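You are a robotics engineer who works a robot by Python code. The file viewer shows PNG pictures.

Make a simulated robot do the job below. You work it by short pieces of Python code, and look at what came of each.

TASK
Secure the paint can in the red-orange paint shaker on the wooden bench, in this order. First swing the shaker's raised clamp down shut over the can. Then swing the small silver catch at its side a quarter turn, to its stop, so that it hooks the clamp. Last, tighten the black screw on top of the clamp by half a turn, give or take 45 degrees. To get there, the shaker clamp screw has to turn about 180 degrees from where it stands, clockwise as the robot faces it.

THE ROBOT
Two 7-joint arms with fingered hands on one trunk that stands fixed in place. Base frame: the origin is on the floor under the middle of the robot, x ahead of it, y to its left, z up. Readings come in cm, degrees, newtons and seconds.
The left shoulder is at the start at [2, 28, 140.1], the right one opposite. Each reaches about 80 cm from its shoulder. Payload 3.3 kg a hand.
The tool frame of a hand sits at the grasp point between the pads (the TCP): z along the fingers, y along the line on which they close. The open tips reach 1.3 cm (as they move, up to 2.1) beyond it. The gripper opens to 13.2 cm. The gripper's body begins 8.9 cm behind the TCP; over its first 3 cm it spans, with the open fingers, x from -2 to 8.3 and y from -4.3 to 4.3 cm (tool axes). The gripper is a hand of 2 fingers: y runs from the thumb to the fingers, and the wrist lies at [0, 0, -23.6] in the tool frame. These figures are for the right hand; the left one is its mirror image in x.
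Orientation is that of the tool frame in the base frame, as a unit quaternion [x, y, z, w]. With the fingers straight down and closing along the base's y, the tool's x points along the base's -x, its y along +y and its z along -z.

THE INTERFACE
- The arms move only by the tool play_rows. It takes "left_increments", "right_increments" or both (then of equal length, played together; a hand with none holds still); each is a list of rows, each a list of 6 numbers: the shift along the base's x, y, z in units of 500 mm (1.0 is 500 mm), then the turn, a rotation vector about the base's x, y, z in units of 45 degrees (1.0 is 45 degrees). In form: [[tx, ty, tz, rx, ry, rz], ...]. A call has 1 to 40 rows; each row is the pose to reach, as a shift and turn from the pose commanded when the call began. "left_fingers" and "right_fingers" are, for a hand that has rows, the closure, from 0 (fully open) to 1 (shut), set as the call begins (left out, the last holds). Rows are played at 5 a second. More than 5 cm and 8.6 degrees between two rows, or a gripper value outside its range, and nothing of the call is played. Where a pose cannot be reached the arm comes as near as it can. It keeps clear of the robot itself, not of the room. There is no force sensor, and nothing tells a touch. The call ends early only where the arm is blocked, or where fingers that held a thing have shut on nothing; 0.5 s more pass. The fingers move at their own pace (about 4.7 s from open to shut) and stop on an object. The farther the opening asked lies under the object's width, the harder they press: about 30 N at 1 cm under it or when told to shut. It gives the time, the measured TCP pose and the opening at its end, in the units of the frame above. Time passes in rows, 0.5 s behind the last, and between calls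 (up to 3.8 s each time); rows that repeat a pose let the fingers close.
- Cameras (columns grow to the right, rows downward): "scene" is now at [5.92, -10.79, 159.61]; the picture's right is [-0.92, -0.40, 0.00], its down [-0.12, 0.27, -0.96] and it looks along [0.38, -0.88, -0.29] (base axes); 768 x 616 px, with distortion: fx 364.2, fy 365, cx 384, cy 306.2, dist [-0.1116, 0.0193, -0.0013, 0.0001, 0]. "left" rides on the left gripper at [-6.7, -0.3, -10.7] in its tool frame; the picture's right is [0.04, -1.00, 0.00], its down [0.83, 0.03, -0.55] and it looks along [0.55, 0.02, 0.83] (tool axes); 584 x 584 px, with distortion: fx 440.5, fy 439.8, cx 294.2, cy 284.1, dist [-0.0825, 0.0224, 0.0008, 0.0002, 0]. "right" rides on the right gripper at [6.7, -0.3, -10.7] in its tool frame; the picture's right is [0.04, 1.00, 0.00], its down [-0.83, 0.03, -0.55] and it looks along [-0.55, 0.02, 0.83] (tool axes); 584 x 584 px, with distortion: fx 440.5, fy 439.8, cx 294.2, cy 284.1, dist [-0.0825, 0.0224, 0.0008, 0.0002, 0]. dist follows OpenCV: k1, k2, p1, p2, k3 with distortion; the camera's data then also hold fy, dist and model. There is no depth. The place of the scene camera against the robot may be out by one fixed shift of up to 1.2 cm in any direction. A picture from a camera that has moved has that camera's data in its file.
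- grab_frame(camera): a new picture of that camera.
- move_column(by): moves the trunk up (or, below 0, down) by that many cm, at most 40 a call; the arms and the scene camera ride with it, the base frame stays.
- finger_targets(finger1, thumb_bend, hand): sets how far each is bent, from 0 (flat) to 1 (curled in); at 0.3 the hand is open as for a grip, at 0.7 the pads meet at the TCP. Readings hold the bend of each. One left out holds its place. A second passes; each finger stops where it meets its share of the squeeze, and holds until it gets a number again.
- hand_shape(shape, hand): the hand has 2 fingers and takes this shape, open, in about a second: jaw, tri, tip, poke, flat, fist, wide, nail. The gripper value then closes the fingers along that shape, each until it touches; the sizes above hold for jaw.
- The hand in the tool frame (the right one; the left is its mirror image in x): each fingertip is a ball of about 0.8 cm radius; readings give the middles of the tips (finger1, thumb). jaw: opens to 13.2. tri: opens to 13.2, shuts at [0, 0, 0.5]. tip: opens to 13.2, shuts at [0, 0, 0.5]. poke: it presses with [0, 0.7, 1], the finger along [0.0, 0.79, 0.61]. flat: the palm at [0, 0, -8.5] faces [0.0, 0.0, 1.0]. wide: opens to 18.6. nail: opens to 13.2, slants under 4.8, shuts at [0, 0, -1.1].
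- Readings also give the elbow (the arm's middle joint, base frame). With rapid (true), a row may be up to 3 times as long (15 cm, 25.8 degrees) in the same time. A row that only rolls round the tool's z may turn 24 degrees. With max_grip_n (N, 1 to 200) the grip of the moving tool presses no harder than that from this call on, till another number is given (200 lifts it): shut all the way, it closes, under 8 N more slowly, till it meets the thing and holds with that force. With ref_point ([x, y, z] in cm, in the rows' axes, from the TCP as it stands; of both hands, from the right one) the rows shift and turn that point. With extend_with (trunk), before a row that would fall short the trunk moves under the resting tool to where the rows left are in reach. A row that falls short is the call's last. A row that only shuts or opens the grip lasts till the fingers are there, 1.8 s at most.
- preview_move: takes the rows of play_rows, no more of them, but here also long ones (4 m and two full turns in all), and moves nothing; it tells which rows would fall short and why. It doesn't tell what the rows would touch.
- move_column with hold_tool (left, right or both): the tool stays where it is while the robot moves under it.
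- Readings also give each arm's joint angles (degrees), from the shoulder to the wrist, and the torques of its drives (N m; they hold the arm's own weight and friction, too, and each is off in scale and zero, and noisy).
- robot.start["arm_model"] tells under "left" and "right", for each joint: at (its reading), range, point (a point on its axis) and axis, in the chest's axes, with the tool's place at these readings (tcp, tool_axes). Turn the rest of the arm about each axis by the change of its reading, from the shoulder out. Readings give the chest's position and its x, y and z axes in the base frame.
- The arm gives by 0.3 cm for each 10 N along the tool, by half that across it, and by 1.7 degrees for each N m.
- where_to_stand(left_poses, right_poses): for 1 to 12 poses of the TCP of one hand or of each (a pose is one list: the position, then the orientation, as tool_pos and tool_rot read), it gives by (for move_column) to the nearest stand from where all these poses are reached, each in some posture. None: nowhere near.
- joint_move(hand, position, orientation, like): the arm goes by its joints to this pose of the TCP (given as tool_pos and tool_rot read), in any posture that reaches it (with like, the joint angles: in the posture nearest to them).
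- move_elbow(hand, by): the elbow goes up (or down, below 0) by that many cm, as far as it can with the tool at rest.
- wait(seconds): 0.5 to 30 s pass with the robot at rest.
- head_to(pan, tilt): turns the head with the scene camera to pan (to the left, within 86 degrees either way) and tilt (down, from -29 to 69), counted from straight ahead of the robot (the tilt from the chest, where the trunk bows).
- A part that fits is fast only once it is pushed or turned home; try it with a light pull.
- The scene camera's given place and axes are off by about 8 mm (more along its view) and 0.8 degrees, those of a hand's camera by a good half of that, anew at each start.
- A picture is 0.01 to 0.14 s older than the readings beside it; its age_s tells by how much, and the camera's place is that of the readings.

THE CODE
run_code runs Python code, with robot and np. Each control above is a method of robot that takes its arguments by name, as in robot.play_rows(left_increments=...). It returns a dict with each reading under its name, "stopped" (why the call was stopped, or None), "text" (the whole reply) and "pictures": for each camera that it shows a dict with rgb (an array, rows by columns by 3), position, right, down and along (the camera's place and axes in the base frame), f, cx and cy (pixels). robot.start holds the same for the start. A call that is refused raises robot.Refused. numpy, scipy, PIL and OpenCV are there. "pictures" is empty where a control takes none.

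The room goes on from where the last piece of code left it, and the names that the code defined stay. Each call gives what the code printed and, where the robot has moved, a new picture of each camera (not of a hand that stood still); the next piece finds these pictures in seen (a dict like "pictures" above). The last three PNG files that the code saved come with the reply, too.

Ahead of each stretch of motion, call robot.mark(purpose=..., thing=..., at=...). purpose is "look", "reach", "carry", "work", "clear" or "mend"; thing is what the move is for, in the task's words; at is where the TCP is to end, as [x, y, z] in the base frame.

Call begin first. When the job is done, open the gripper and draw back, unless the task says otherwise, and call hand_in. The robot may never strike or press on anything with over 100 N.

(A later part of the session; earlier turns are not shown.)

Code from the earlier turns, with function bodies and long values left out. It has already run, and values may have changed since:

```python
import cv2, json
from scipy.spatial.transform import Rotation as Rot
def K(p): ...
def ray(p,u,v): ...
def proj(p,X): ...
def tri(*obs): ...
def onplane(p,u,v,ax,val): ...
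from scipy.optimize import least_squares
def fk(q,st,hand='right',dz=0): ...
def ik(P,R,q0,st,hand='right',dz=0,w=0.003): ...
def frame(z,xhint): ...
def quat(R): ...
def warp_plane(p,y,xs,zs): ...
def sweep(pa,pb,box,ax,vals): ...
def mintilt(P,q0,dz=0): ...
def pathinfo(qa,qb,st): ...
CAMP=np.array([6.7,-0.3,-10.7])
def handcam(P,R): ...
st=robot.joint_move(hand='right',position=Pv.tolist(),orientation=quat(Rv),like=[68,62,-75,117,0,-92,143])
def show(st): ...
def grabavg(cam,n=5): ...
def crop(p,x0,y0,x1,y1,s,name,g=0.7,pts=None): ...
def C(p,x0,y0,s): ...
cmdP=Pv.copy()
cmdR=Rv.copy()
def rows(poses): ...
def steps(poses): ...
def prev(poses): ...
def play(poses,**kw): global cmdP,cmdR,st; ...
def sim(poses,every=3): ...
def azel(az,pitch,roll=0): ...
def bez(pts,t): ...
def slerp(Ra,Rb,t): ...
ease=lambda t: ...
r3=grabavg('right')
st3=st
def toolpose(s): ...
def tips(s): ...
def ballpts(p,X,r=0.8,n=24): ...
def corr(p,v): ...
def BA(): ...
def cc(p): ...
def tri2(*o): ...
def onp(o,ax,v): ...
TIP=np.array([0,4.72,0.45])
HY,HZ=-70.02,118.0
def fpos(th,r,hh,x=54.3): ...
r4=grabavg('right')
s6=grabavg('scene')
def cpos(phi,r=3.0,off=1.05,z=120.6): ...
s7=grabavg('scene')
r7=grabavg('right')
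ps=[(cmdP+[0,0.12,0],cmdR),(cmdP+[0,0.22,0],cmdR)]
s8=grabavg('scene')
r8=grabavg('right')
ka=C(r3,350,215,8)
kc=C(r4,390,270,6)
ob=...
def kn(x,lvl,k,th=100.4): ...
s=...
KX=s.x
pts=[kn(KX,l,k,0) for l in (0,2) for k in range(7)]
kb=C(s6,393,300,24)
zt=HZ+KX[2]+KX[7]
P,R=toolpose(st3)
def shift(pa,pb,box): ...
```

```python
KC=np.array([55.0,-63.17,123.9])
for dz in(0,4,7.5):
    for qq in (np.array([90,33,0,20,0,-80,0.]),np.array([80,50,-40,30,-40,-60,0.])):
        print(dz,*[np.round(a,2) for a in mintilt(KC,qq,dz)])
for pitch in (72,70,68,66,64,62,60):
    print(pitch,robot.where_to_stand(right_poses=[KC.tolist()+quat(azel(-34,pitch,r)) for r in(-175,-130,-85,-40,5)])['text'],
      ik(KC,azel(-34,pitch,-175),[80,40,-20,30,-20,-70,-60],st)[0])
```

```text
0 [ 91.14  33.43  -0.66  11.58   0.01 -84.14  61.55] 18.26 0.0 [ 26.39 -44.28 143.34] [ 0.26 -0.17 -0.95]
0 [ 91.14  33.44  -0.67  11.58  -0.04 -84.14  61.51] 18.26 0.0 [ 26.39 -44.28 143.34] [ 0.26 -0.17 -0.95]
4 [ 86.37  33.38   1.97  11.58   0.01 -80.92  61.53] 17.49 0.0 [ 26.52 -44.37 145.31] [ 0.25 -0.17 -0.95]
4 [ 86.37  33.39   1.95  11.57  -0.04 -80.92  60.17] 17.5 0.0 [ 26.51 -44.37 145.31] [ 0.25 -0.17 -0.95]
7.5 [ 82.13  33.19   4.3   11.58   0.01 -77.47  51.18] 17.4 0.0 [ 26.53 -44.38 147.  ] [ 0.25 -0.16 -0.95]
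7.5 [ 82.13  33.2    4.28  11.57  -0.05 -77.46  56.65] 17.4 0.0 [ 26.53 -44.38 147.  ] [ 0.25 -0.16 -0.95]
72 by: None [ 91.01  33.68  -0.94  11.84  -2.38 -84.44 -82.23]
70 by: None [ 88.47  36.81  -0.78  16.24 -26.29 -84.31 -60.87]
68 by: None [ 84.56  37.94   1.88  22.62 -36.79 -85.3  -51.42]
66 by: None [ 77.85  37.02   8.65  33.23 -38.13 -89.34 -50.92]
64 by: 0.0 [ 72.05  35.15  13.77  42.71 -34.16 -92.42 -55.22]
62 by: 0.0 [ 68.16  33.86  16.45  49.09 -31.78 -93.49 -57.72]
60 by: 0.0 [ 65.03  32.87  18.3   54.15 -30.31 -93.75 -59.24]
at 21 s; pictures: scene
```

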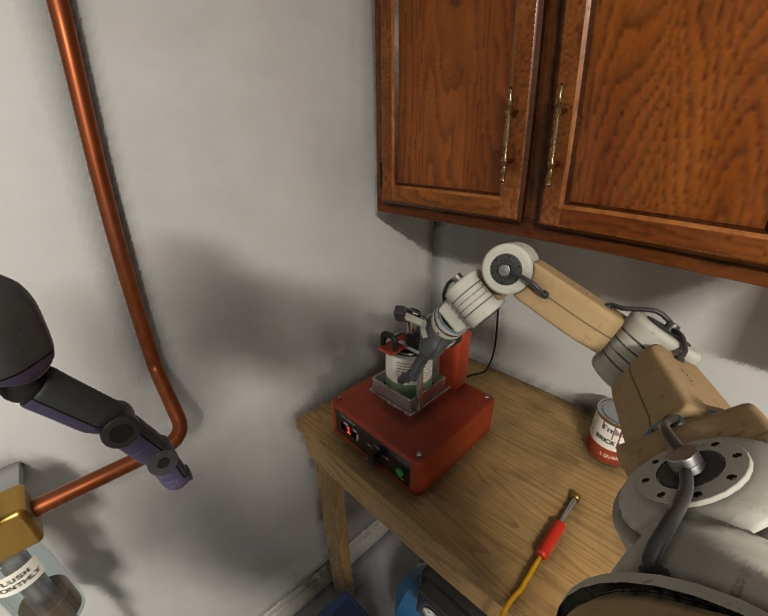

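```python
def plan(pitch,az=-34):
    Rg=azel(az,pitch,-175);Pg=KC+0.35*Rg[:,2];Pp=Pg-3.8*Rg[:,2]
    N=20;ps=[]
    for i in range(1,N+1):
        t=i/N;tp=ease(t)*0.5+0.5*np.sin(np.pi/2*t);u=np.clip((t-0.12)/0.88,0,1)
        v=np.interp(u,np.linspace(0,1,101),np.r_[0,np.cumsum(np.minimum(1,np.minimum(np.arange(100)+.5,99.5-np.arange(100))/12))]/88)
        P=bez([cmdP,cmdP+[-3,-1.2,8],[48.5,-58.5,131],Pp],tp)
        ps.append((P,azel(-10+(az+10)*v,50+(pitch-50)*v,-45-130*v)))
    return ps,Pg,Rg
for pitch in(70,68,66):
    ps,Pg,Rg=plan(pitch);print(pitch,steps(ps))
    prev(ps+[(Pg,Rg)]+[(Pg,azel(-34,pitch,-175+20*i)) for i in range(1,11)])
for P,R in ps: print(P+R@TIP,P+R@[0,-4.74,.47])
sim(ps)
```

```text
70 (np.float64(1.1881432206931486), np.float64(7.337568878299546))
steps (np.float64(3.799999999999995), np.float64(20.000000000000014)) 31
right hand would fall short: row 17, 18, 19, 20, 21, 22, 23, 24, 25, 26, 27, 28, 29, 30, 31 (row 17: joint 3 at its end (1 is at the shoulder); short by 0.7 cm and 7.0 degrees; another posture of the arm reaches the last pose; with extend_with the robot looks for a place from which the rows are in reach)
right fingertips at the last pose, as now bent (base frame): [[51.3, -65.9, 122.3], [59.3, -60.8, 123.8]]
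68 (np.float64(1.1879428539169081), np.float64(7.320975326567895))
steps (np.float64(3.8000000000000047), np.float64(20.00000000000001)) 31
right hand would fall short: row 18, 19, 20, 21, 22, 23, 24, 25, 26, 27, 28, 29, 30, 31 (row 18: joint 3 at its end (1 is at the shoulder); short by 0.6 cm and 7.0 degrees; another posture of the arm reaches the last pose; with extend_with the robot looks for a place from which the rows are in reach)
right fingertips at the last pose, as now bent (base frame): [[51.3, -65.9, 122.3], [59.3, -60.8, 123.9]]
66 (np.float64(1.1877226245342565), np.float64(7.30665169054276))
steps (np.float64(3.8000000000000025), np.float64(20.000000000000014)) 31
right hand would fall short: row 19, 20, 21, 22, 23, 24, 25, 26, 27, 28, 29, 30, 31 (row 19: joint 3 at its end (1 is at the shoulder); short by 0.3 cm and 3.0 degrees; another posture of the arm reaches the last pose; with extend_with the robot looks for a place from which the rows are in reach)
right fingertips at the last pose, as now bent (base frame): [[51.4, -66.0, 122.2], [59.3, -60.8, 124.0]]
[ 50.9  -59.83 121.59] [ 47.03 -52.35 117.28]
[ 50.57 -60.   122.67] [ 46.7  -52.53 118.36]
[ 50.32 -60.18 123.83] [ 46.38 -52.77 119.47]
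[ 50.31 -60.22 125.1 ] [ 45.97 -53.2  120.48]
[ 50.55 -60.11 126.4 ] [ 45.5  -53.86 121.41]
[ 50.9  -59.96 127.59] [ 45.14 -54.62 122.31]
[ 51.34 -59.81 128.6 ] [ 44.93 -55.45 123.18]
[ 51.88 -59.67 129.42] [ 44.89 -56.35 123.97]
[ 52.49 -59.55 130.  ] [ 45.02 -57.3  124.66]
[ 53.17 -59.45 130.35] [ 45.3  -58.3  125.22]
[ 53.87 -59.37 130.46] [ 45.72 -59.33 125.66]
[ 54.58 -59.32 130.35] [ 46.26 -60.37 125.96]
[ 55.25 -59.27 130.05] [ 46.9  -61.41 126.15]
[ 55.86 -59.24 129.6 ] [ 47.6  -62.42 126.24]
[ 56.36 -59.2  129.05] [ 48.33 -63.37 126.28]
[ 56.73 -59.14 128.44] [ 49.07 -64.24 126.29]
[ 56.95 -59.05 127.85] [ 49.77 -65.01 126.32]
[ 56.99 -58.91 127.3 ] [ 50.42 -65.66 126.39]
[ 56.95 -58.82 126.93] [ 50.88 -66.06 126.44]
[ 56.93 -58.8  126.81] [ 51.04 -66.2  126.45]
0 [ 49.  73. -25.  91. -75. -24. 147.] 0.0 elb [ 11. -56. 136.] wr [ 34. -53. 138.] cam [ 46. -51. 131.]
3 [ 58.  73. -28.  90. -83. -23. 145.] 0.01 elb [ 12. -56. 137.] wr [ 33. -54. 141.] cam [ 45. -51. 134.]
6 [ 98.  74. -72.  85. -83. -16. 128.] 0.03 elb [ 13. -55. 142.] wr [ 34. -54. 145.] cam [ 45. -50. 136.]
9 [116.  67. -93.  74. -83. -11. 104.] 0.01 elb [ 15. -54. 146.] wr [ 37. -54. 148.] cam [ 45. -50. 136.]
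12 [ 118.   57. -100.   56.  -82.   -7.   76.] 0.01 elb [ 18. -51. 148.] wr [ 40. -55. 149.] cam [ 45. -52. 136.]
15 [ 117.   44. -114.   31.  -78.    7.   46.] 0.04 elb [ 23. -46. 149.] wr [ 43. -56. 149.] cam [ 45. -54. 135.]
18 [ 115.   33. -146.   20.  -67.   37.   36.] 0.47 elb [ 26. -43. 149.] wr [ 45. -57. 148.] cam [ 45. -56. 134.]
19 [ 114.   33. -146.   20.  -67.   37.   34.] 0.62 elb [ 26. -43. 148.] wr [ 45. -57. 148.] cam [ 45. -56. 134.]
at 21 s; pictures: scene
```

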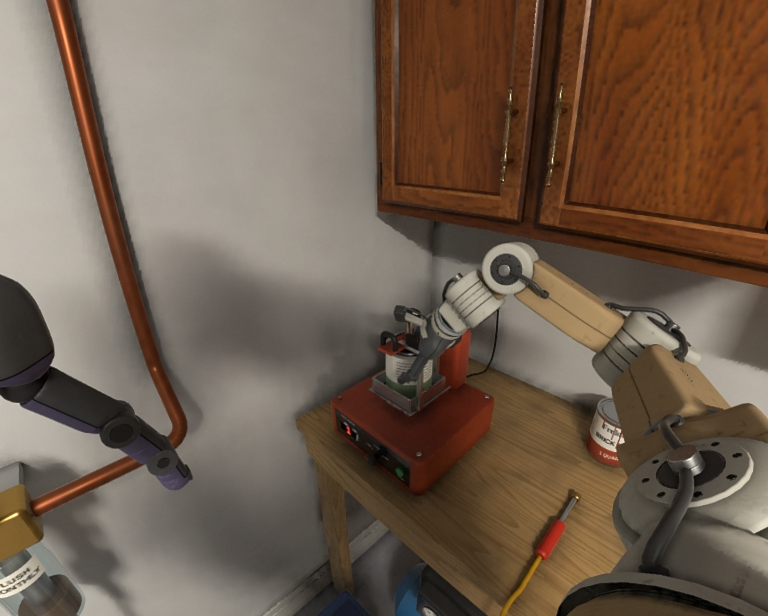

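```python
PITCH=69
Rg=azel(-34,PITCH,-175);Pg=KC+0.35*Rg[:,2];Pp=Pg-5*Rg[:,2]
Pc=cmdP+[-3,-0.6,8.5];Rc=azel(-15,48,-55)
qc,e=ik(Pc,Rc,st['right_joint angles'],st,w=0.01);print(qc,e)
for qq in([85,33,0,25,-5,-88,-80],[85,38,0,25,-30,-88,-60]):
    qp,e=ik(Pp,Rg,qq,st,w=0.01);print(qp,e)
    for s in np.linspace(0,1,11):
        p,r,pts=fk(qc+(qp-qc)*s,st);print('  ',p,p+r@TIP,p+r@[0,-4.7,.5],'cam',p+r@CAMP,'wr',pts[5])
```

```text
[ 79.31  80.09 -49.7   99.48 -83.   -19.13 152.44] 0.11772947062086844
[  78.79   33.11    7.19   42.47   -5.03 -102.04  -80.25] 0.02831880632015549
   [ 46.03 -56.52 127.24] [ 48.39 -59.96 129.49] [ 44.29 -53.26 124.28] cam [ 43.12 -49.9  137.59] wr [ 30.69 -52.46 144.76]
   [ 51.68 -57.65 133.82] [ 54.06 -59.94 137.23] [ 50.07 -55.6  129.89] cam [ 46.07 -49.33 141.48] wr [ 33.03 -52.26 147.31]
   [ 55.35 -59.48 140.19] [ 57.42 -60.58 144.31] [ 54.1  -58.68 135.7 ] cam [ 48.44 -49.92 144.7 ] wr [ 34.98 -52.27 149.79]
   [ 57.22 -62.04 145.42] [ 59.11 -62.1  149.77] [ 56.18 -62.36 140.82] cam [ 50.3  -51.62 147.13] wr [ 36.6  -52.57 152.03]
   [ 57.72 -65.09 148.76] [ 59.78 -64.39 152.97] [ 56.47 -66.27 144.35] cam [ 51.48 -54.12 148.49] wr [ 37.97 -53.16 153.88]
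   [ 57.36 -68.15 149.74] [ 59.95 -67.02 153.54] [ 55.5  -69.83 145.73] cam [ 51.86 -56.84 148.51] wr [ 39.2  -54.01 155.16]
   [ 56.6  -70.54 148.26] [ 59.93 -69.27 151.39] [ 53.94 -72.44 144.85] cam [ 51.42 -59.08 147.11] wr [ 40.42 -55.03 155.77]
   [ 55.79 -71.59 144.63] [ 59.77 -70.2  146.81] [ 52.4  -73.6  142.03] cam [ 50.29 -60.23 144.56] wr [ 41.71 -56.09 155.6 ]
   [ 55.08 -70.71 139.49] [ 59.35 -68.95 140.56] [ 51.31 -73.01 137.83] cam [ 48.71 -59.99 141.47] wr [ 43.17 -56.99 154.62]
   [ 54.42 -67.59 133.72] [ 58.42 -65.04 133.84] [ 50.82 -70.52 132.83] cam [ 46.98 -58.55 138.46] wr [ 44.81 -57.54 152.84]
   [ 53.64 -62.25 128.25] [ 56.72 -58.66 127.97] [ 50.85 -66.02 127.63] cam [ 45.44 -56.37 135.84] wr [ 46.63 -57.52 150.32]
[ 84.61  36.06   9.34  32.11 -36.35 -98.14 -53.64] 0.028031872670085348
   [ 46.03 -56.52 127.24] [ 48.39 -59.96 129.49] [ 44.29 -53.26 124.28] cam [ 43.12 -49.9  137.59] wr [ 30.69 -52.46 144.76]
   [ 50.61 -58.54 133.14] [ 52.99 -61.04 136.39] [ 48.96 -56.28 129.33] cam [ 45.59 -50.27 141.25] wr [ 32.63 -52.87 147.4 ]
   [ 53.58 -60.97 138.53] [ 55.81 -62.5  142.42] [ 52.13 -59.75 134.2 ] cam [ 47.51 -51.44 144.15] wr [ 34.23 -53.45 149.84]
   [ 55.17 -63.73 142.74] [ 57.35 -64.38 146.9 ] [ 53.78 -63.46 138.23] cam [ 48.93 -53.29 146.14] wr [ 35.58 -54.2  151.94]
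   [ 55.74 -66.56 145.27] [ 58.12 -66.52 149.38] [ 54.14 -67.06 140.86] cam [ 49.84 -55.54 147.07] wr [ 36.79 -55.11 153.56]
   [ 55.71 -69.08 145.87] [ 58.54 -68.55 149.63] [ 53.59 -70.12 141.77] cam [ 50.18 -57.76 146.8 ] wr [ 37.98 -56.1  154.6 ]
   [ 55.4  -70.8  144.53] [ 58.84 -69.93 147.68] [ 52.63 -72.21 140.97] cam [ 49.95 -59.44 145.39] wr [ 39.25 -57.07 155.01]
   [ 55.06 -71.24 141.54] [ 59.04 -70.03 143.82] [ 51.68 -72.98 138.73] cam [ 49.21 -60.16 143.12] wr [ 40.72 -57.87 154.75]
   [ 54.74 -70.05 137.39] [ 58.96 -68.3  138.66] [ 51.03 -72.26 135.47] cam [ 48.08 -59.77 140.47] wr [ 42.44 -58.33 153.83]
   [ 54.33 -67.02 132.73] [ 58.3  -64.45 133.04] [ 50.78 -69.94 131.64] cam [ 46.73 -58.38 137.93] wr [ 44.42 -58.27 152.33]
   [ 53.64 -62.25 128.24] [ 56.72 -58.66 127.97] [ 50.85 -66.02 127.63] cam [ 45.44 -56.37 135.84] wr [ 46.63 -57.52 150.32]
at 21 s; pictures: none, as the robot has not moved
```

```python
def trap(u,k=12):
    w=np.minimum(1,np.minimum(np.arange(100)+.5,99.5-np.arange(100))/k);return np.interp(np.clip(u,0,1),np.linspace(0,1,101),np.r_[0,np.cumsum(w)]/w.sum())
def plan(pitch,over,dip,N=22):
    Rg=azel(-34,pitch,-175);Pg=KC+0.35*Rg[:,2];Pp=Pg-3.8*Rg[:,2];ps=[]
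    for i in range(1,N+1):
        t=i/N;tp=np.sin(np.pi/2*t);v=trap((t-0.06)/0.94)
        P=bez([cmdP,cmdP+[-3,-1.2,8],[49,-58.5,131.5],Pp],tp)
        az,pt=bez([[-10,50],[-34-over,50-dip],[-34-over,52],[-34,pitch]],v)
        heading=35+(141-35)*v
        ps.append((P,azel(az,pt,az-heading)))
    return ps,Pg,Rg
for over,dip in[(0,0),(0,10),(10,10),(20,10),(20,20),(30,25)]:
    ps,Pg,Rg=plan(69,over,dip);print(over,dip,steps(ps))
    print(robot.preview_move(right_increments=rows(ps+[(Pg,Rg)]+[(Pg,azel(-34,69,-175+20*i)) for i in range(1,11)]))['text'][:230])
    q=np.array(st['right_joint angles'])
    for P,R in ps: q,e=ik(P,R,q,st,w=0.01)
    print(q,e)
```

```text
0 0 (np.float64(1.768501433999057), np.float64(6.866527777966037))
right hand would fall short: row 20, 21, 22, 23, 24, 25, 26, 27, 28, 29, 30, 31, 32, 33 (row 20: joint 3 at its end (1 is at the shoulder); short by 0.4 cm and 5.0 degrees; another posture of the arm reaches the last pose; with ex
[ 114.75   32.64 -146.     20.57  -68.58   38.09   33.09] 1.861028943225923
0 10 (np.float64(1.768501433999057), np.float64(7.042776177701384))
right hand would fall short: row 20, 21, 22, 23, 24, 25, 26, 27, 28, 29, 30, 31, 32, 33 (row 20: joint 3 at its end (1 is at the shoulder); short by 0.3 cm and 5.0 degrees; another posture of the arm reaches the last pose; with ex
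[ 114.75   32.64 -146.     20.57  -68.58   38.09   33.09] 1.8610289423850719
10 10 (np.float64(1.768501433999057), np.float64(7.662473310370111))
right hand would fall short: row 20, 21, 22, 23, 24, 25, 26, 27, 28, 29, 30, 31, 32, 33 (row 20: joint 3 at its end (1 is at the shoulder); short by 0.3 cm and 5.0 degrees; another posture of the arm reaches the last pose; with ex
[ 114.75   32.64 -146.     20.57  -68.58   38.09   33.09] 1.8610289531761128
20 10 (np.float64(1.768501433999057), np.float64(8.341232494529319))
right hand would fall short: row 20, 21, 22, 23, 24, 25, 26, 27, 28, 29, 30, 31, 32, 33 (row 20: joint 3 at its end (1 is at the shoulder); short by 0.4 cm and 6.0 degrees; another posture of the arm reaches the last pose; with ex
[ 114.75   32.64 -146.     20.57  -68.58   38.09   33.09] 1.8610289433109115
20 20 (np.float64(1.768501433999057), np.float64(8.741908192041727))
right hand would fall short: row 20, 21, 22, 23, 24, 25, 26, 27, 28, 29, 30, 31, 32, 33 (row 20: joint 3 at its end (1 is at the shoulder); short by 0.3 cm and 5.0 degrees; another posture of the arm reaches the last pose; with ex
[ 114.75   32.64 -146.     20.57  -68.58   38.09   33.09] 1.8610289669164621
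30 25 (np.float64(1.768501433999057), np.float64(9.771242273184209))
right hand would fall short: row 20, 21, 22, 23, 24, 25, 26, 27, 28, 29, 30, 31, 32, 33 (row 20: joint 3 at its end (1 is at the shoulder); short by 0.3 cm and 6.0 degrees; another posture of the arm reaches the last pose; with ex
[ 114.75   32.64 -146.     20.57  -68.58   38.09   33.09] 1.8610289825573798
at 21 s; pictures: scene
```

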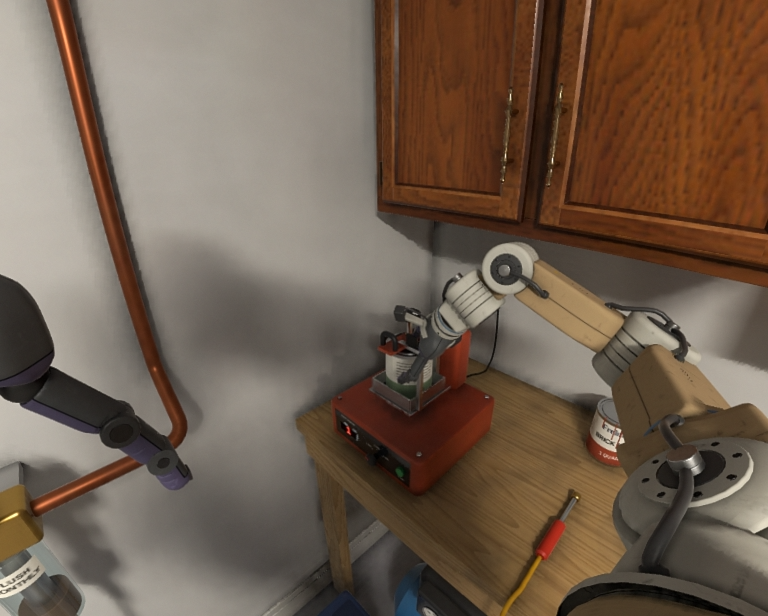

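```python
def swivel(P,R,q):
    q=np.array(q,float);z0=fk(q,st)[2][3][2]
    for dz in range(0,-15,-2):
        def f(x):
            p,r,pts=fk(x,st);return np.r_[p-P,Rot.from_matrix(r@R.T).as_rotvec()*30,0.1*(pts[3][2]-z0-dz),0.001*(x-q)]
        q=least_squares(f,q).x;print('  ',dz,q.round(),fk(q,st)[2][3])
swivel(cmdP,cmdR,st['right_joint angles'])
for Pc,Rc in[(np.array([47.5,-57.5,127.]),azel(-25,45,-85)),(np.array([49,-58.5,128.]),azel(-30,42,-105))]:
    qc,e=ik(Pc,Rc,st['right_joint angles'],st,w=0.01);print(Pc,qc,e,Pc+Rc@TIP,Pc+Rc@[0,-4.7,.5]);swivel(Pc,Rc,qc)
```

```text
0 [ 48.  73. -27.  91. -73. -24. 147.] [ 11.12 -55.7  135.34]
   -2 [ 42.  68. -15.  90. -78. -28. 143.] [ 11.88 -55.01 133.36]
   -4 [ 40.  63.  -4.  88. -85. -34. 140.] [ 12.94 -54.01 131.35]
   -6 [ 39.  56.   6.  86. -92. -41. 137.] [ 14.47 -52.52 129.36]
   -8 [  42.   46.   19.   82. -104.  -53.  133.] [ 17.23 -49.86 127.39]
   -10 [  46.   40.   27.   78. -112.  -62.  132.] [ 19.28 -47.98 126.93]
   -12 [  46.   40.   28.   78. -112.  -62.  132.] [ 19.31 -47.93 126.9 ]
   -14 [  46.   40.   28.   79. -112.  -62.  132.] [ 19.3  -47.91 126.86]
[ 47.5 -57.5 127. ] [ 82.9   76.72 -56.26  99.71 -83.   -28.85 133.64] 0.11207229360210001 [ 50.63 -59.41 130.01] [ 44.99 -55.88 123.34]
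   0 [ 83.  76. -56. 100. -84. -29. 134.] [ 11.36 -56.02 140.49]
   -2 [ 69.  73. -36.  98. -90. -33. 132.] [ 12.39 -55.61 138.52]
   -4 [ 61.  68. -21.  97. -97. -38. 130.] [ 13.74 -54.87 136.5 ]
   -6 [  57.   61.   -8.   94. -105.  -44.  129.] [ 15.58 -53.63 134.5 ]
   -8 [  57.   51.    6.   90. -120.  -54.  129.] [ 18.8  -51.09 132.54]
   -10 [  59.   46.   12.   87. -130.  -60.  132.] [ 20.7  -49.43 132.18]
   -12 [  59.   45.   12.   87. -131.  -61.  132.] [ 20.73 -49.39 132.15]
   -14 [  59.   45.   12.   87. -131.  -61.  132.] [ 20.72 -49.39 132.11]
[ 49.  -58.5 128. ] [ 85.8   73.7  -59.35  96.96 -83.   -34.59 117.22] 0.10205466817443111 [ 52.54 -59.13 131.09] [ 46.08 -58.22 124.29]
   0 [ 86.  73. -59.  97. -84. -35. 117.] [ 12.83 -55.48 140.7 ]
   -2 [ 73.  70. -40.  95. -89. -39. 115.] [ 13.79 -55.06 138.73]
   -4 [ 65.  66. -25.  94. -96. -44. 113.] [ 15.06 -54.29 136.72]
   -6 [  60.   59.  -12.   92. -104.  -51.  111.] [ 16.79 -53.   134.72]
   -8 [  59.   49.    4.   87. -119.  -62.  111.] [ 19.91 -50.31 132.77]
   -10 [  61.   45.    9.   85. -127.  -67.  114.] [ 21.3  -49.02 132.52]
   -12 [  61.   45.    9.   85. -127.  -67.  114.] [ 21.32 -48.99 132.48]
   -14 [  61.   45.    9.   85. -127.  -67.  113.] [ 21.3  -48.99 132.44]
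at 21 s; pictures: none, as the robot has not moved
```

```python
def ik5(P,R,q0,q5):
    q0=np.array(q0,float)
    def f(x):
        p,r,_=fk(x,st);return np.r_[p-P,Rot.from_matrix(r@R.T).as_rotvec()*30,0.1*(x[4]-q5),0.001*(x-q0)]
    s=least_squares(f,q0);return s.x,np.linalg.norm(s.fun[:6])
Pc=cmdP+[-2.6,-0.6,7.5];Rc=azel(-16,47,-58)
qc,e=ik(Pc,Rc,st['right_joint angles'],st,w=0.01);print(qc,e)
for pitch,back in[(69,4.5),(66,4.5),(63,4.5),(60,4.5),(56,5)]:
    for q5 in(-30,-45,-60,-72):
        Rp=azel(-34,pitch,-175);Pp=KC-back*Rp[:,2]
        qp,e=ik5(Pp,Rp,[80,38,5,35,q5,-92,-40],q5)
        if e<0.1: print(pitch,q5,qp.round(),pathinfo(qc,qp,st),max(fk(qc+(qp-qc)*s,st)[0][2] for s in np.linspace(0,1,21)).round(1))
```

```text
[ 66.37  78.73 -36.77 100.24 -83.   -22.71 149.61] 0.057109929646115734
69 -30 [  82.   35.   11.   36.  -30. -100.  -59.] (np.float64(17.0), np.float64(126.3), np.float64(-71.4), np.float64(-56.5)) 143.4
69 -45 [ 90.  38.   3.  23. -45. -93. -45.] (np.float64(14.7), np.float64(126.3), np.float64(-71.5), np.float64(-56.5)) 140.5
66 -30 [  75.   33.   16.   48.  -30. -103.  -60.] (np.float64(17.2), np.float64(126.3), np.float64(-69.9), np.float64(-56.5)) 144.2
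66 -45 [  79.   35.   16.   41.  -45. -101.  -47.] (np.float64(15.5), np.float64(126.3), np.float64(-70.0), np.float64(-56.5)) 142.2
66 -60 [ 88.  39.   4.  26. -60. -91. -31.] (np.float64(12.6), np.float64(126.3), np.float64(-70.1), np.float64(-56.5)) 138.6
63 -30 [  70.   32.   20.   56.  -30. -104.  -61.] (np.float64(17.4), np.float64(126.3), np.float64(-68.5), np.float64(-56.5)) 144.7
63 -45 [  73.   33.   21.   51.  -45. -103.  -49.] (np.float64(15.9), np.float64(126.3), np.float64(-68.6), np.float64(-56.5)) 143.1
63 -60 [  78.   36.   19.   42.  -60. -100.  -35.] (np.float64(13.9), np.float64(126.3), np.float64(-68.9), np.float64(-56.5)) 140.7
63 -72 [ 86.  40.   4.  29. -72. -89. -20.] (np.float64(10.8), np.float64(126.3), np.float64(-68.7), np.float64(-56.5)) 136.9
60 -30 [  66.   30.   22.   63.  -30. -104.  -62.] (np.float64(17.7), np.float64(126.3), np.float64(-67.3), np.float64(-56.5)) 145.0
60 -45 [  69.   31.   25.   59.  -45. -104.  -50.] (np.float64(16.3), np.float64(126.3), np.float64(-67.3), np.float64(-56.5)) 143.6
60 -60 [  72.   33.   26.   53.  -60. -103.  -37.] (np.float64(14.6), np.float64(126.3), np.float64(-67.6), np.float64(-56.5)) 141.8
60 -72 [  77.   36.   22.   45.  -72. -100.  -24.] (np.float64(12.6), np.float64(126.3), np.float64(-67.9), np.float64(-56.5)) 139.5
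56 -30 [  61.   28.   25.   72.  -30. -105.  -63.] (np.float64(18.0), np.float64(126.3), np.float64(-65.7), np.float64(-56.4)) 145.5
56 -45 [  64.   28.   29.   69.  -45. -105.  -52.] (np.float64(16.8), np.float64(126.3), np.float64(-65.6), np.float64(-56.5)) 144.4
56 -60 [  67.   29.   32.   64.  -60. -106.  -40.] (np.float64(15.4), np.float64(126.3), np.float64(-65.8), np.float64(-56.5)) 143.1
56 -72 [  70.   30.   32.   59.  -72. -106.  -29.] (np.float64(14.0), np.float64(126.3), np.float64(-66.2), np.float64(-56.5)) 141.7
at 21 s; pictures: none, as the robot has not moved
```

```python
def swivel2(P,R,q):
    q=np.array(q,float);out=[]
    def F(x):
        p,r,_=fk(x,st);return np.r_[p-P,Rot.from_matrix(r@R.T).as_rotvec()*30]
    nv=None
    for it in range(60):
        J=np.stack([(F(q+np.eye(7)[i]*1e-3)-F(q))/1e-3 for i in range(7)],1);n=np.linalg.svd(J)[2][-1]
        if nv is None:
            if fk(q+n,st)[2][3][2]>fk(q,st)[2][3][2]: n=-n
        elif n@nv<0: n=-n
        nv=n;q=q+4*n;q=q-np.linalg.pinv(J)@F(q);out.append(np.r_[q,fk(q,st)[2][3]])
        if q[4]>0 or q[4]<-110: break
    return np.array(out)
for P_,az,pt in[([53.5,-62,129],-34,45),([53.5,-62,129],-34,38),([53.5,-62,129],-34,32),([55,-63,129],-34,50),([55,-63,129],-34,42),([55,-63,129],-34,35),([55,-63,129],-34,58)]:
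    P_=np.array(P_,float);R_=azel(az,pt,-140);q,e=ik(P_,R_,st['right_joint angles'],st,w=0.01);o=swivel2(P_,R_,q)
    print(P_,pt,q.round(),round(e,2),'min q5',o[:,4].min().round(1),'end',o[-1].round())
```

```text
[ 53.5 -62.  129. ] 45 [ 85.  61. -49.  69. -83. -42.  65.] 0.06 min q5 -94.9 end [ 52.  28.  18.  85.   3. -97. -51.  24. -43. 126.]
[ 53.5 -62.  129. ] 38 [ 75.  65. -43.  81. -77. -46.  67.] 0.04 min q5 -88.0 end [ 46.  26.  21.  92.   3. -91. -51.  22. -42. 124.]
[ 53.5 -62.  129. ] 32 [ 67.  70. -41.  90. -67. -48.  67.] 0.04 min q5 -75.7 end [ 41.  24.  23.  97.   0. -85. -48.  21. -41. 122.]
[ 55. -63. 129.] 50 [ 94.  55. -55.  50. -80. -40.  54.] 0.1 min q5 -82.5 end [ 60.  30.  15.  72.   3. -96. -51.  25. -43. 130.]
[ 55. -63. 129.] 42 [ 83.  61. -48.  68. -76. -43.  60.] 0.06 min q5 -80.9 end [ 52.  28.  18.  82.   2. -91. -51.  24. -43. 126.]
[ 55. -63. 129.] 35 [ 74.  66. -45.  80. -67. -45.  61.] 0.04 min q5 -72.4 end [ 46.  26.  21.  89.   1. -85. -49.  22. -42. 124.]
[ 55. -63. 129.] 58 [101.  44. -45.  21. -77. -50.  33.] 0.27 min q5 -74.8 end [ 69.  32.  11.  59.   1. -99. -50.  26. -44. 134.]
at 21 s; pictures: none, as the robot has not moved
```

```python
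def plan(pitch,ov,dip,N=24):
    Rg=azel(-34,pitch,-175);Pg=KC+0.35*Rg[:,2];Pp=Pg-3.8*Rg[:,2];ps=[]
    dv=np.array([0.83,-0.56,0])
    for i in range(1,N+1):
        t=i/N;tp=np.sin(np.pi/2*t);v=trap((t-0.04)/0.96)
        P=bez([cmdP,cmdP+[-3.5,-1.2,9],[50,-59,130.5],np.array([55,-63,130])+ov*dv,Pp],tp)
        az,pt=bez([[-10,50],[-34,50-dip],[-38,50-dip],[-34,pitch]],v)
        heading=35+(141-35)*trap((t-0.04)/0.8)
        ps.append((P,azel(az,pt,az-heading)))
    return ps,Pg,Rg
for ov,dip in[(0,5),(0,12),(3,5),(3,12),(6,5),(6,12),(9,8)]:
    ps,Pg,Rg=plan(69,ov,dip);print(ov,dip,steps(ps),max(P[0] for P,R in ps))
    print(robot.preview_move(right_increments=rows(ps+[(Pg,Rg)]+[(Pg,azel(-34,69,-175+20*i)) for i in range(1,11)]))['text'][:200])
    q=np.array(st['right_joint angles'])
    for P,R in ps: q,e=ik(P,R,q,st,w=0.01)
    print(q,e)
```

```text
0 5 (np.float64(2.3350111873817347), np.float64(7.2935202693981305)) 54.09470055173704
every row is in reach
right fingertips at the last pose, as now bent (base frame): [[51.3, -65.9, 122.3], [59.3, -60.8, 123.8]]
[ 114.74   32.64 -146.     20.56  -68.58   38.09   33.08] 1.8610287218759467
0 12 (np.float64(2.3350111873817347), np.float64(7.484477869232314)) 54.09470055173704
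every row is in reach
right fingertips at the last pose, as now bent (base frame): [[51.3, -65.9, 122.3], [59.3, -60.8, 123.8]]
[101.36  38.15 -14.07   3.32 -43.73 -77.65 -44.85] 0.016230959432300178
3 5 (np.float64(2.334461940475371), np.float64(7.2935202693981305)) 54.80546133482271
every row is in reach
right fingertips at the last pose, as now bent (base frame): [[51.3, -65.9, 122.3], [59.3, -60.8, 123.8]]
[ 114.74   32.64 -146.     20.56  -68.58   38.09   33.09] 1.8610287696479821
3 12 (np.float64(2.334461940475371), np.float64(7.484477869232314)) 54.80546133482271
every row is in reach
right fingertips at the last pose, as now bent (base frame): [[51.3, -65.9, 122.3], [59.3, -60.8, 123.8]]
[101.38  38.14 -14.1    3.28 -43.7  -77.63 -44.88] 0.015126880585816942
6 5 (np.float64(2.3339167929627256), np.float64(7.2935202693981305)) 55.69518306106684
every row is in reach
right fingertips at the last pose, as now bent (base frame): [[51.3, -65.9, 122.3], [59.3, -60.8, 123.8]]
[101.43  38.12 -14.14   3.18 -43.57 -77.59 -45.  ] 0.01023412950857199
6 12 (np.float64(2.3339167929627256), np.float64(7.484477869232314)) 55.69518306106684
every row is in reach
right fingertips at the last pose, as now bent (base frame): [[51.3, -65.9, 122.3], [59.3, -60.8, 123.8]]
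[101.41  38.13 -14.12   3.23 -43.66 -77.61 -44.92] 0.014022546065031083
9 8 (np.float64(2.3333757477170303), np.float64(7.3645530843003275)) 56.66007061254581
every row is in reach
right fingertips at the last pose, as now bent (base frame): [[51.3, -65.9, 122.3], [59.3, -60.8, 123.8]]
[101.45  38.12 -14.16   3.16 -43.57 -77.58 -45.  ] 0.010744074637322054
at 21 s; pictures: scene
```

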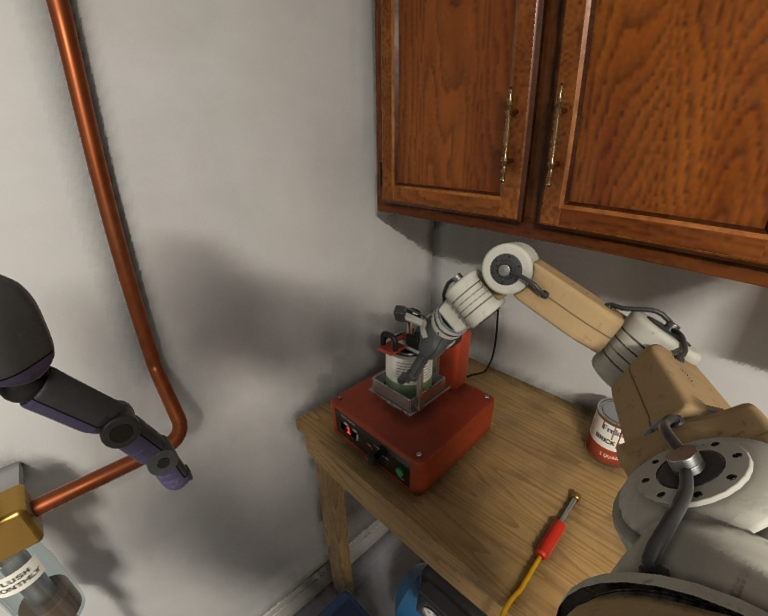

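```python
PITCH=68.5
ps,Pg,Rg=plan(PITCH,3,10)
def dknob(X):
    return np.hypot(max(np.hypot(*(X-KC)[:2])-2.55,0),max(abs(X[2]-KC[2])-.85,0))
def dbox(X,lo,hi): return np.linalg.norm(np.maximum(np.maximum(np.array(lo)-X,X-np.array(hi)),0))
for P,R in ps:
    F=[P+R@np.array([0,s*y,z]) for s in(1,-1) for y,z in[(4.5,.5),(5.3,-2),(4.8,-5),(3,-9)]]
    print(F[0],F[4],'knob %.1f tab %.1f handle %.1f'%(min(map(dknob,F))-.9,min(dbox(X,[49.6,-59.6,119],[52.4,-59,121.7]) for X in F)-.9,min(dbox(X,[52.5,-57.3,118],[57.3,-55.9,121.7]) for X in F)-.9))
prev(ps+[(Pg,Rg)]+[(Pg,azel(-34,PITCH,-175+20*i)) for i in range(1,11)])
```

```text
[ 50.48 -59.84 122.66] [ 46.78 -52.73 118.57] knob 2.2 tab 0.1 handle 2.5
[ 50.19 -60.15 124.63] [ 46.38 -53.2  120.37] knob 2.2 tab 2.1 handle 3.8
[ 50.34 -60.35 126.47] [ 46.21 -53.91 121.73] knob 2.5 tab 3.9 handle 5.2
[ 50.83 -60.46 128.1 ] [ 46.26 -54.85 122.74] knob 3.2 tab 4.5 handle 5.5
[ 51.53 -60.56 129.42] [ 46.55 -55.9  123.56] knob 4.1 tab 3.8 handle 5.3
[ 52.39 -60.68 130.43] [ 47.   -57.01 124.23] knob 4.9 tab 3.2 handle 5.2
[ 53.34 -60.81 131.15] [ 47.57 -58.16 124.77] knob 5.5 tab 2.9 handle 5.0
[ 54.33 -60.93 131.6 ] [ 48.19 -59.31 125.22] knob 4.4 tab 2.9 handle 5.0
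[ 55.3  -61.04 131.81] [ 48.83 -60.43 125.58] knob 3.4 tab 3.1 handle 5.3
[ 56.21 -61.12 131.81] [ 49.45 -61.49 125.88] knob 2.5 tab 3.7 handle 5.8
[ 57.   -61.16 131.63] [ 50.   -62.47 126.12] knob 1.9 tab 4.4 handle 6.3
[ 57.65 -61.14 131.31] [ 50.49 -63.35 126.32] knob 1.6 tab 5.1 handle 7.0
[ 58.13 -61.07 130.87] [ 50.89 -64.12 126.49] knob 1.5 tab 5.7 handle 7.6
[ 58.44 -60.93 130.35] [ 51.2  -64.77 126.64] knob 1.6 tab 6.3 handle 8.2
[ 58.56 -60.72 129.77] [ 51.43 -65.31 126.76] knob 1.7 tab 6.7 handle 8.0
[ 58.52 -60.46 129.16] [ 51.6  -65.73 126.87] knob 1.8 tab 7.1 handle 7.3
[ 58.32 -60.15 128.56] [ 51.73 -66.06 126.96] knob 2.0 tab 7.4 handle 6.6
[ 57.99 -59.8  127.97] [ 51.84 -66.31 127.04] knob 2.1 tab 7.5 handle 5.9
[ 57.64 -59.52 127.51] [ 51.87 -66.42 127.03] knob 2.1 tab 6.9 handle 5.3
[ 57.37 -59.34 127.22] [ 51.77 -66.38 126.9 ] knob 2.0 tab 6.5 handle 5.0
[ 57.19 -59.23 127.04] [ 51.59 -66.27 126.73] knob 2.0 tab 6.3 handle 4.8
[ 57.04 -59.14 126.9 ] [ 51.43 -66.17 126.6 ] knob 1.9 tab 6.1 handle 4.6
[ 56.95 -59.07 126.82] [ 51.33 -66.1  126.53] knob 1.9 tab 5.9 handle 4.5
[ 56.91 -59.05 126.79] [ 51.29 -66.08 126.5 ] knob 1.9 tab 5.9 handle 4.5
steps (np.float64(3.7999999999999963), np.float64(20.00000000000001)) 35
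every row is in reach
right fingertips at the last pose, as now bent (base frame): [[51.3, -65.9, 122.3], [59.3, -60.8, 123.9]]
at 21 s; pictures: scene
```

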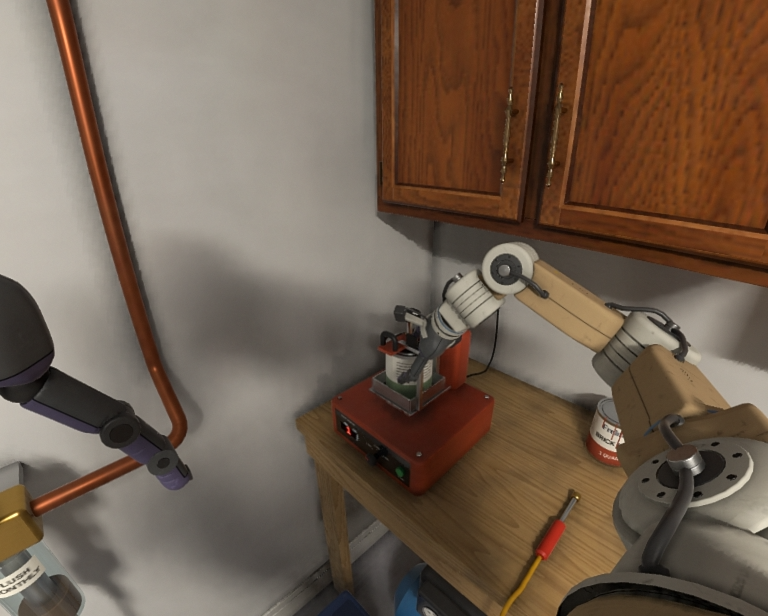

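```python
ps2=[(cmdP+[-0.25,-0.7,0.5],cmdR)]+[(P+np.array([0,-0.7,0])*max(0,1-i/5),R) for i,(P,R) in enumerate(ps)]
robot.mark(purpose="reach",thing="black screw on top of the clamp",at=ps2[-1][0].tolist())
play(ps2,right_fingers=0.45)
st9=st;s9=grabavg('scene');r9=grabavg('right');print(tips(st))
crop(s9,365,270,485,420,7,'b.png')
```

```text
stopped None
time_s 26.9
right_tool_pos [54.01, -62.53, 127.16]
right_tool_rot [0.327, 0.927, -0.043, 0.179]
right_width 7.34
right_shape jaw
right_bend [0.48, 0.48]
right_fingertips [[0.06, 4.49, 0.56], [-0.07, -4.53, 0.51]]
right_joint angles [100.9, 39.0, -13.3, 5.3, -48.0, -78.4, -41.3]
right_joint torques [12.46, -1.96, 0.47, 5.07, 0.17, 0.31, 0.03]
right_elbow [24.13, -45.71, 147.3]
chest position [0.43, -0.32, 140.01]
err [ 0.06 -0.07  0.05] [0.44 0.05 0.2 ]
[array([ 56.93, -59.09, 126.78]), array([ 51.4 , -66.22, 126.54])]
at 27 s; pictures: scene, right, b.png
```

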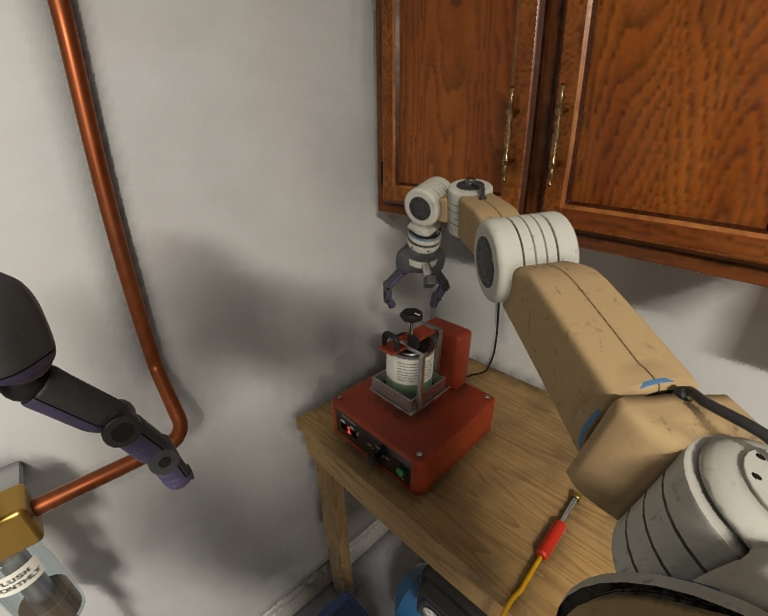

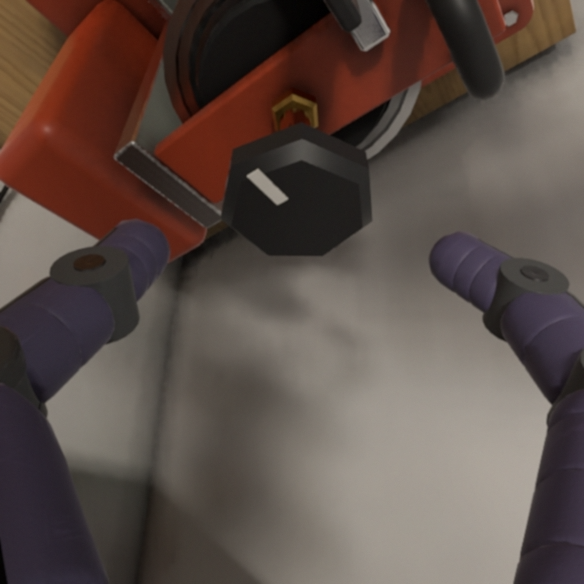

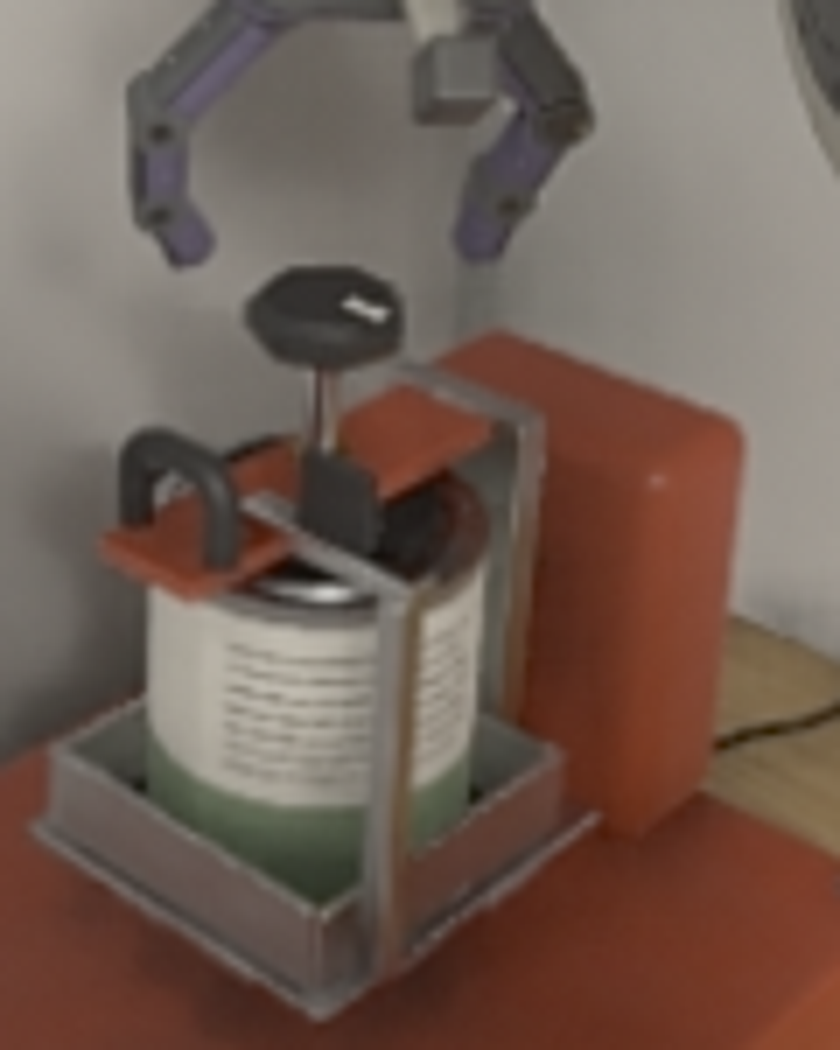

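```python
pts=[KC+[rr*np.cos(np.radians(141.15+k*360/7)),rr*np.sin(np.radians(141.15+k*360/7)),dz] for rr,dz in[(2.55,-.43),(2.55,.36),(2.18,.81)] for k in range(7)]
crop(cc(r9),200,80,400,280,5,'a.png',g=0.55,pts=pts)
for pitch in(69,70,71,72,73):
    R=azel(-34,pitch,-175);P=KC-0.55*R[:,2]
    pp=[(cmdP+(P-cmdP)*t,slerp(cmdR,R,t)) for t in(.2,.4,.6,.8,1)]+[(P,azel(-34,pitch,-175+20*i)) for i in range(1,11)]
    print(pitch,robot.preview_move(right_increments=rows(pp))['text'][:160])
```

```text
69 right hand would fall short: row 15 (row 15: joint 7 at its end (1 is at the shoulder); short by 0.1 cm and 38.0 degrees; another posture of the arm reaches the
70 right hand would fall short: row 14, 15 (row 14: joint 7 at its end (1 is at the shoulder); short by 0.1 cm and 63.0 degrees; another posture of the arm reaches
71 right hand would fall short: row 15 (row 15: joint 7 at its end (1 is at the shoulder); short by 0.1 cm and 49.0 degrees; another posture of the arm reaches the
72 right hand would fall short: row 14, 15 (row 14: joint 7 at its end (1 is at the shoulder); short by 0.1 cm and 71.0 degrees; another posture of the arm reaches
73 right hand would fall short: row 5, 6, 7, 8, 9, 10, 11, 12, 13, 14, 15 (row 5: the arm is stretched; short by 0.5 cm and 1.0 degrees; the last pose is in reach
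at 27 s; pictures: scene, a.png
```

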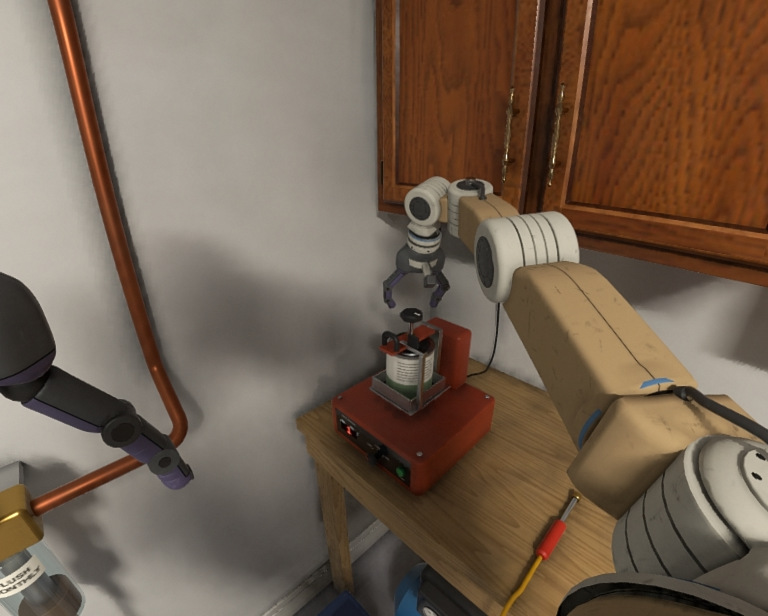

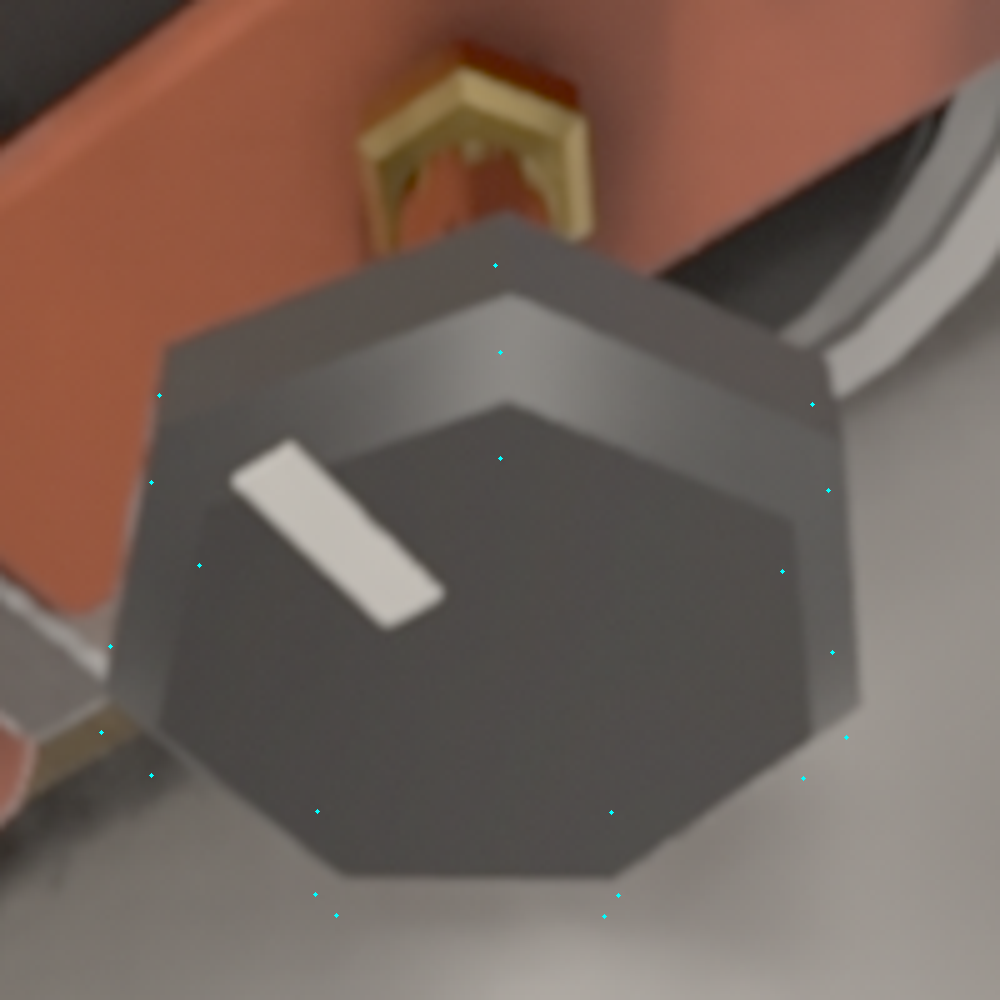

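```python
def rows(poses):
    out=[];last=np.zeros(3)
    for P,R in poses:
        v=Rot.from_matrix(R@cmdR.T).as_rotvec();n=np.linalg.norm(v)
        if n>1e-6:
            w=v-2*np.pi*v/n
            if np.linalg.norm(w-last)<np.linalg.norm(v-last): v=w
        last=v;out.append(list(map(float,np.r_[(P-cmdP)/50,np.degrees(v)/45])))
    return out
k9=C(r9,200,80,5)
ob9=[(k9(507,213),0,0),(k9(165,348),0,1),(k9(826,356),0,-1),(k9(510,293),1,0),(k9(838,440),1,-1),(k9(860,704),1,-2),(k9(108,697),1,2),
(k9(508,403),2,0),(k9(205,515),2,1),(k9(793,520),2,-1),(k9(813,735),2,-2),(k9(158,732),2,2),(k9(345,877),2,3),(k9(613,877),2,-3)]
LV=[(2.55,-.43),(2.55,.36),(2.18,.81)]
def kp(x,l,k,sc=1): a=np.radians(x[3]+k*360/7);return x[:3]+sc*np.array([LV[l][0]*np.cos(a),LV[l][0]*np.sin(a),LV[l][1]])
for sc in(0.98,1,1.02,1.04):
    s=least_squares(lambda x:np.concatenate([proj(cc(o[0]),kp(x,l,k,sc))[0]-o[1:] for o,l,k in ob9]),np.r_[KC,141]);print(sc,s.x,np.abs(s.fun).max())
uv=proj(cc(r9),s.x[:3])[0];g9=C(s9,365,270,7)
print(tri2((r9,*uv),g9(326,316)))
print('tips in scene',(proj(cc(s9),tips(st9))+.5-[365,270])*7,'seen (190,243),(480,238)')
A=onp(k9(416,611),2,124.7);B=onp(k9(261,460),2,124.7);print('mark',A,B,np.degrees(np.arctan2(*(B-A)[[1,0]])))
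print('nut',onp(k9(478,180),2,118.7),'plate',onp((r9,132,143),2,118.3),onp((r9,222,212),2,118.3),'catch end',onp((r9,388,34),2,119.05),onp((r9,364,48),2,119.05))
for pitch in(70,71,72):
    R=azel(-34,pitch,-175);P=KC-0.55*R[:,2]
    pp=[(cmdP+(P-cmdP)*t,slerp(cmdR,R,t)) for t in(.2,.4,.6,.8,1)]+[(P,azel(-34,pitch,-175+20*i)) for i in range(1,11)]
    print(pitch,robot.preview_move(right_increments=rows(pp))['text'][:160])
```

```text
0.98 [ 54.65 -62.85 123.99 141.28] 1.7594795812698578
1 [ 54.82 -62.96 123.78 141.28] 1.7594796169580889
1.02 [ 54.99 -63.07 123.57 141.28] 1.7594795724009487
1.04 [ 55.15 -63.19 123.36 141.28] 1.7594795850141054
(array([ 54.83, -63.08, 123.61]), [0.11, 0.11])
tips in scene [[184.22 239.02]
 [477.74 229.03]] seen (190,243),(480,238)
mark [ 53.95 -62.89 124.7 ] [ 52.51 -62.86 124.7 ] 178.5287077479648
nut [ 55.16 -63.11 118.7 ] plate [ 52.09 -69.61 118.3 ] [ 57.62 -69.55 118.3 ] catch end [ 54.29 -58.57 119.05] [ 54.23 -59.47 119.05]
70 every row is in reach
right fingertips at the last pose, as now bent (base frame): [[51.3, -65.5, 123.3], [58.7, -60.8, 124.6]]
71 every row is in reach
right fingertips at the last pose, as now bent (base frame): [[51.3, -65.5, 123.4], [58.8, -60.8, 124.6]]
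72 every row is in reach
right fingertips at the last pose, as now bent (base frame): [[51.3, -65.5, 123.4], [58.8, -60.8, 124.5]]
at 27 s; pictures: scene
```

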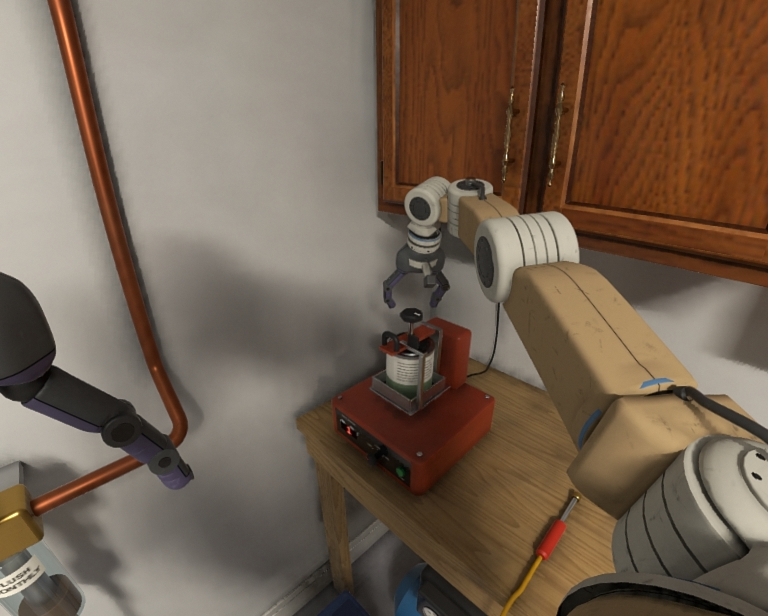

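```python
KC=np.array([54.87,-63.02,123.68]);PITCH=71
Rg=azel(-34,PITCH,-175);Pg=KC-0.5*Rg[:,2]
N=7;ps=[(cmdP+(Pg-cmdP)*ease(i/N),slerp(cmdR,Rg,ease(i/N))) for i in range(1,N+1)]
robot.mark(purpose="reach",thing="black screw on top of the clamp",at=Pg.tolist())
play(ps,right_fingers=0.55)
st10=st;s10=grabavg('scene');r10=grabavg('right');print(tips(st))
crop(s10,375,280,455,360,10,'b.png')
```

```text
stopped None
time_s 29.1
right_tool_pos [54.9, -63.11, 124.18]
right_tool_rot [0.327, 0.93, -0.043, 0.16]
right_width 5.97
right_shape jaw
right_bend [0.52, 0.52]
right_fingertips [[0.03, 3.78, 0.44], [0.01, -3.89, 0.4]]
right_joint angles [90.2, 36.7, -1.4, 14.9, -25.3, -85.4, -62.1]
right_joint torques [13.44, -0.27, 0.18, 5.08, 0.04, 0.26, 0.05]
right_elbow [25.3, -45.48, 142.79]
chest position [0.44, -0.32, 140.02]
err [ 0.16 -0.18  0.03] [-0.23  0.06  0.22]
[array([ 57.35, -60.22, 123.85]), array([ 52.58, -66.22, 123.7 ])]
at 29 s; pictures: scene, right, b.png
```

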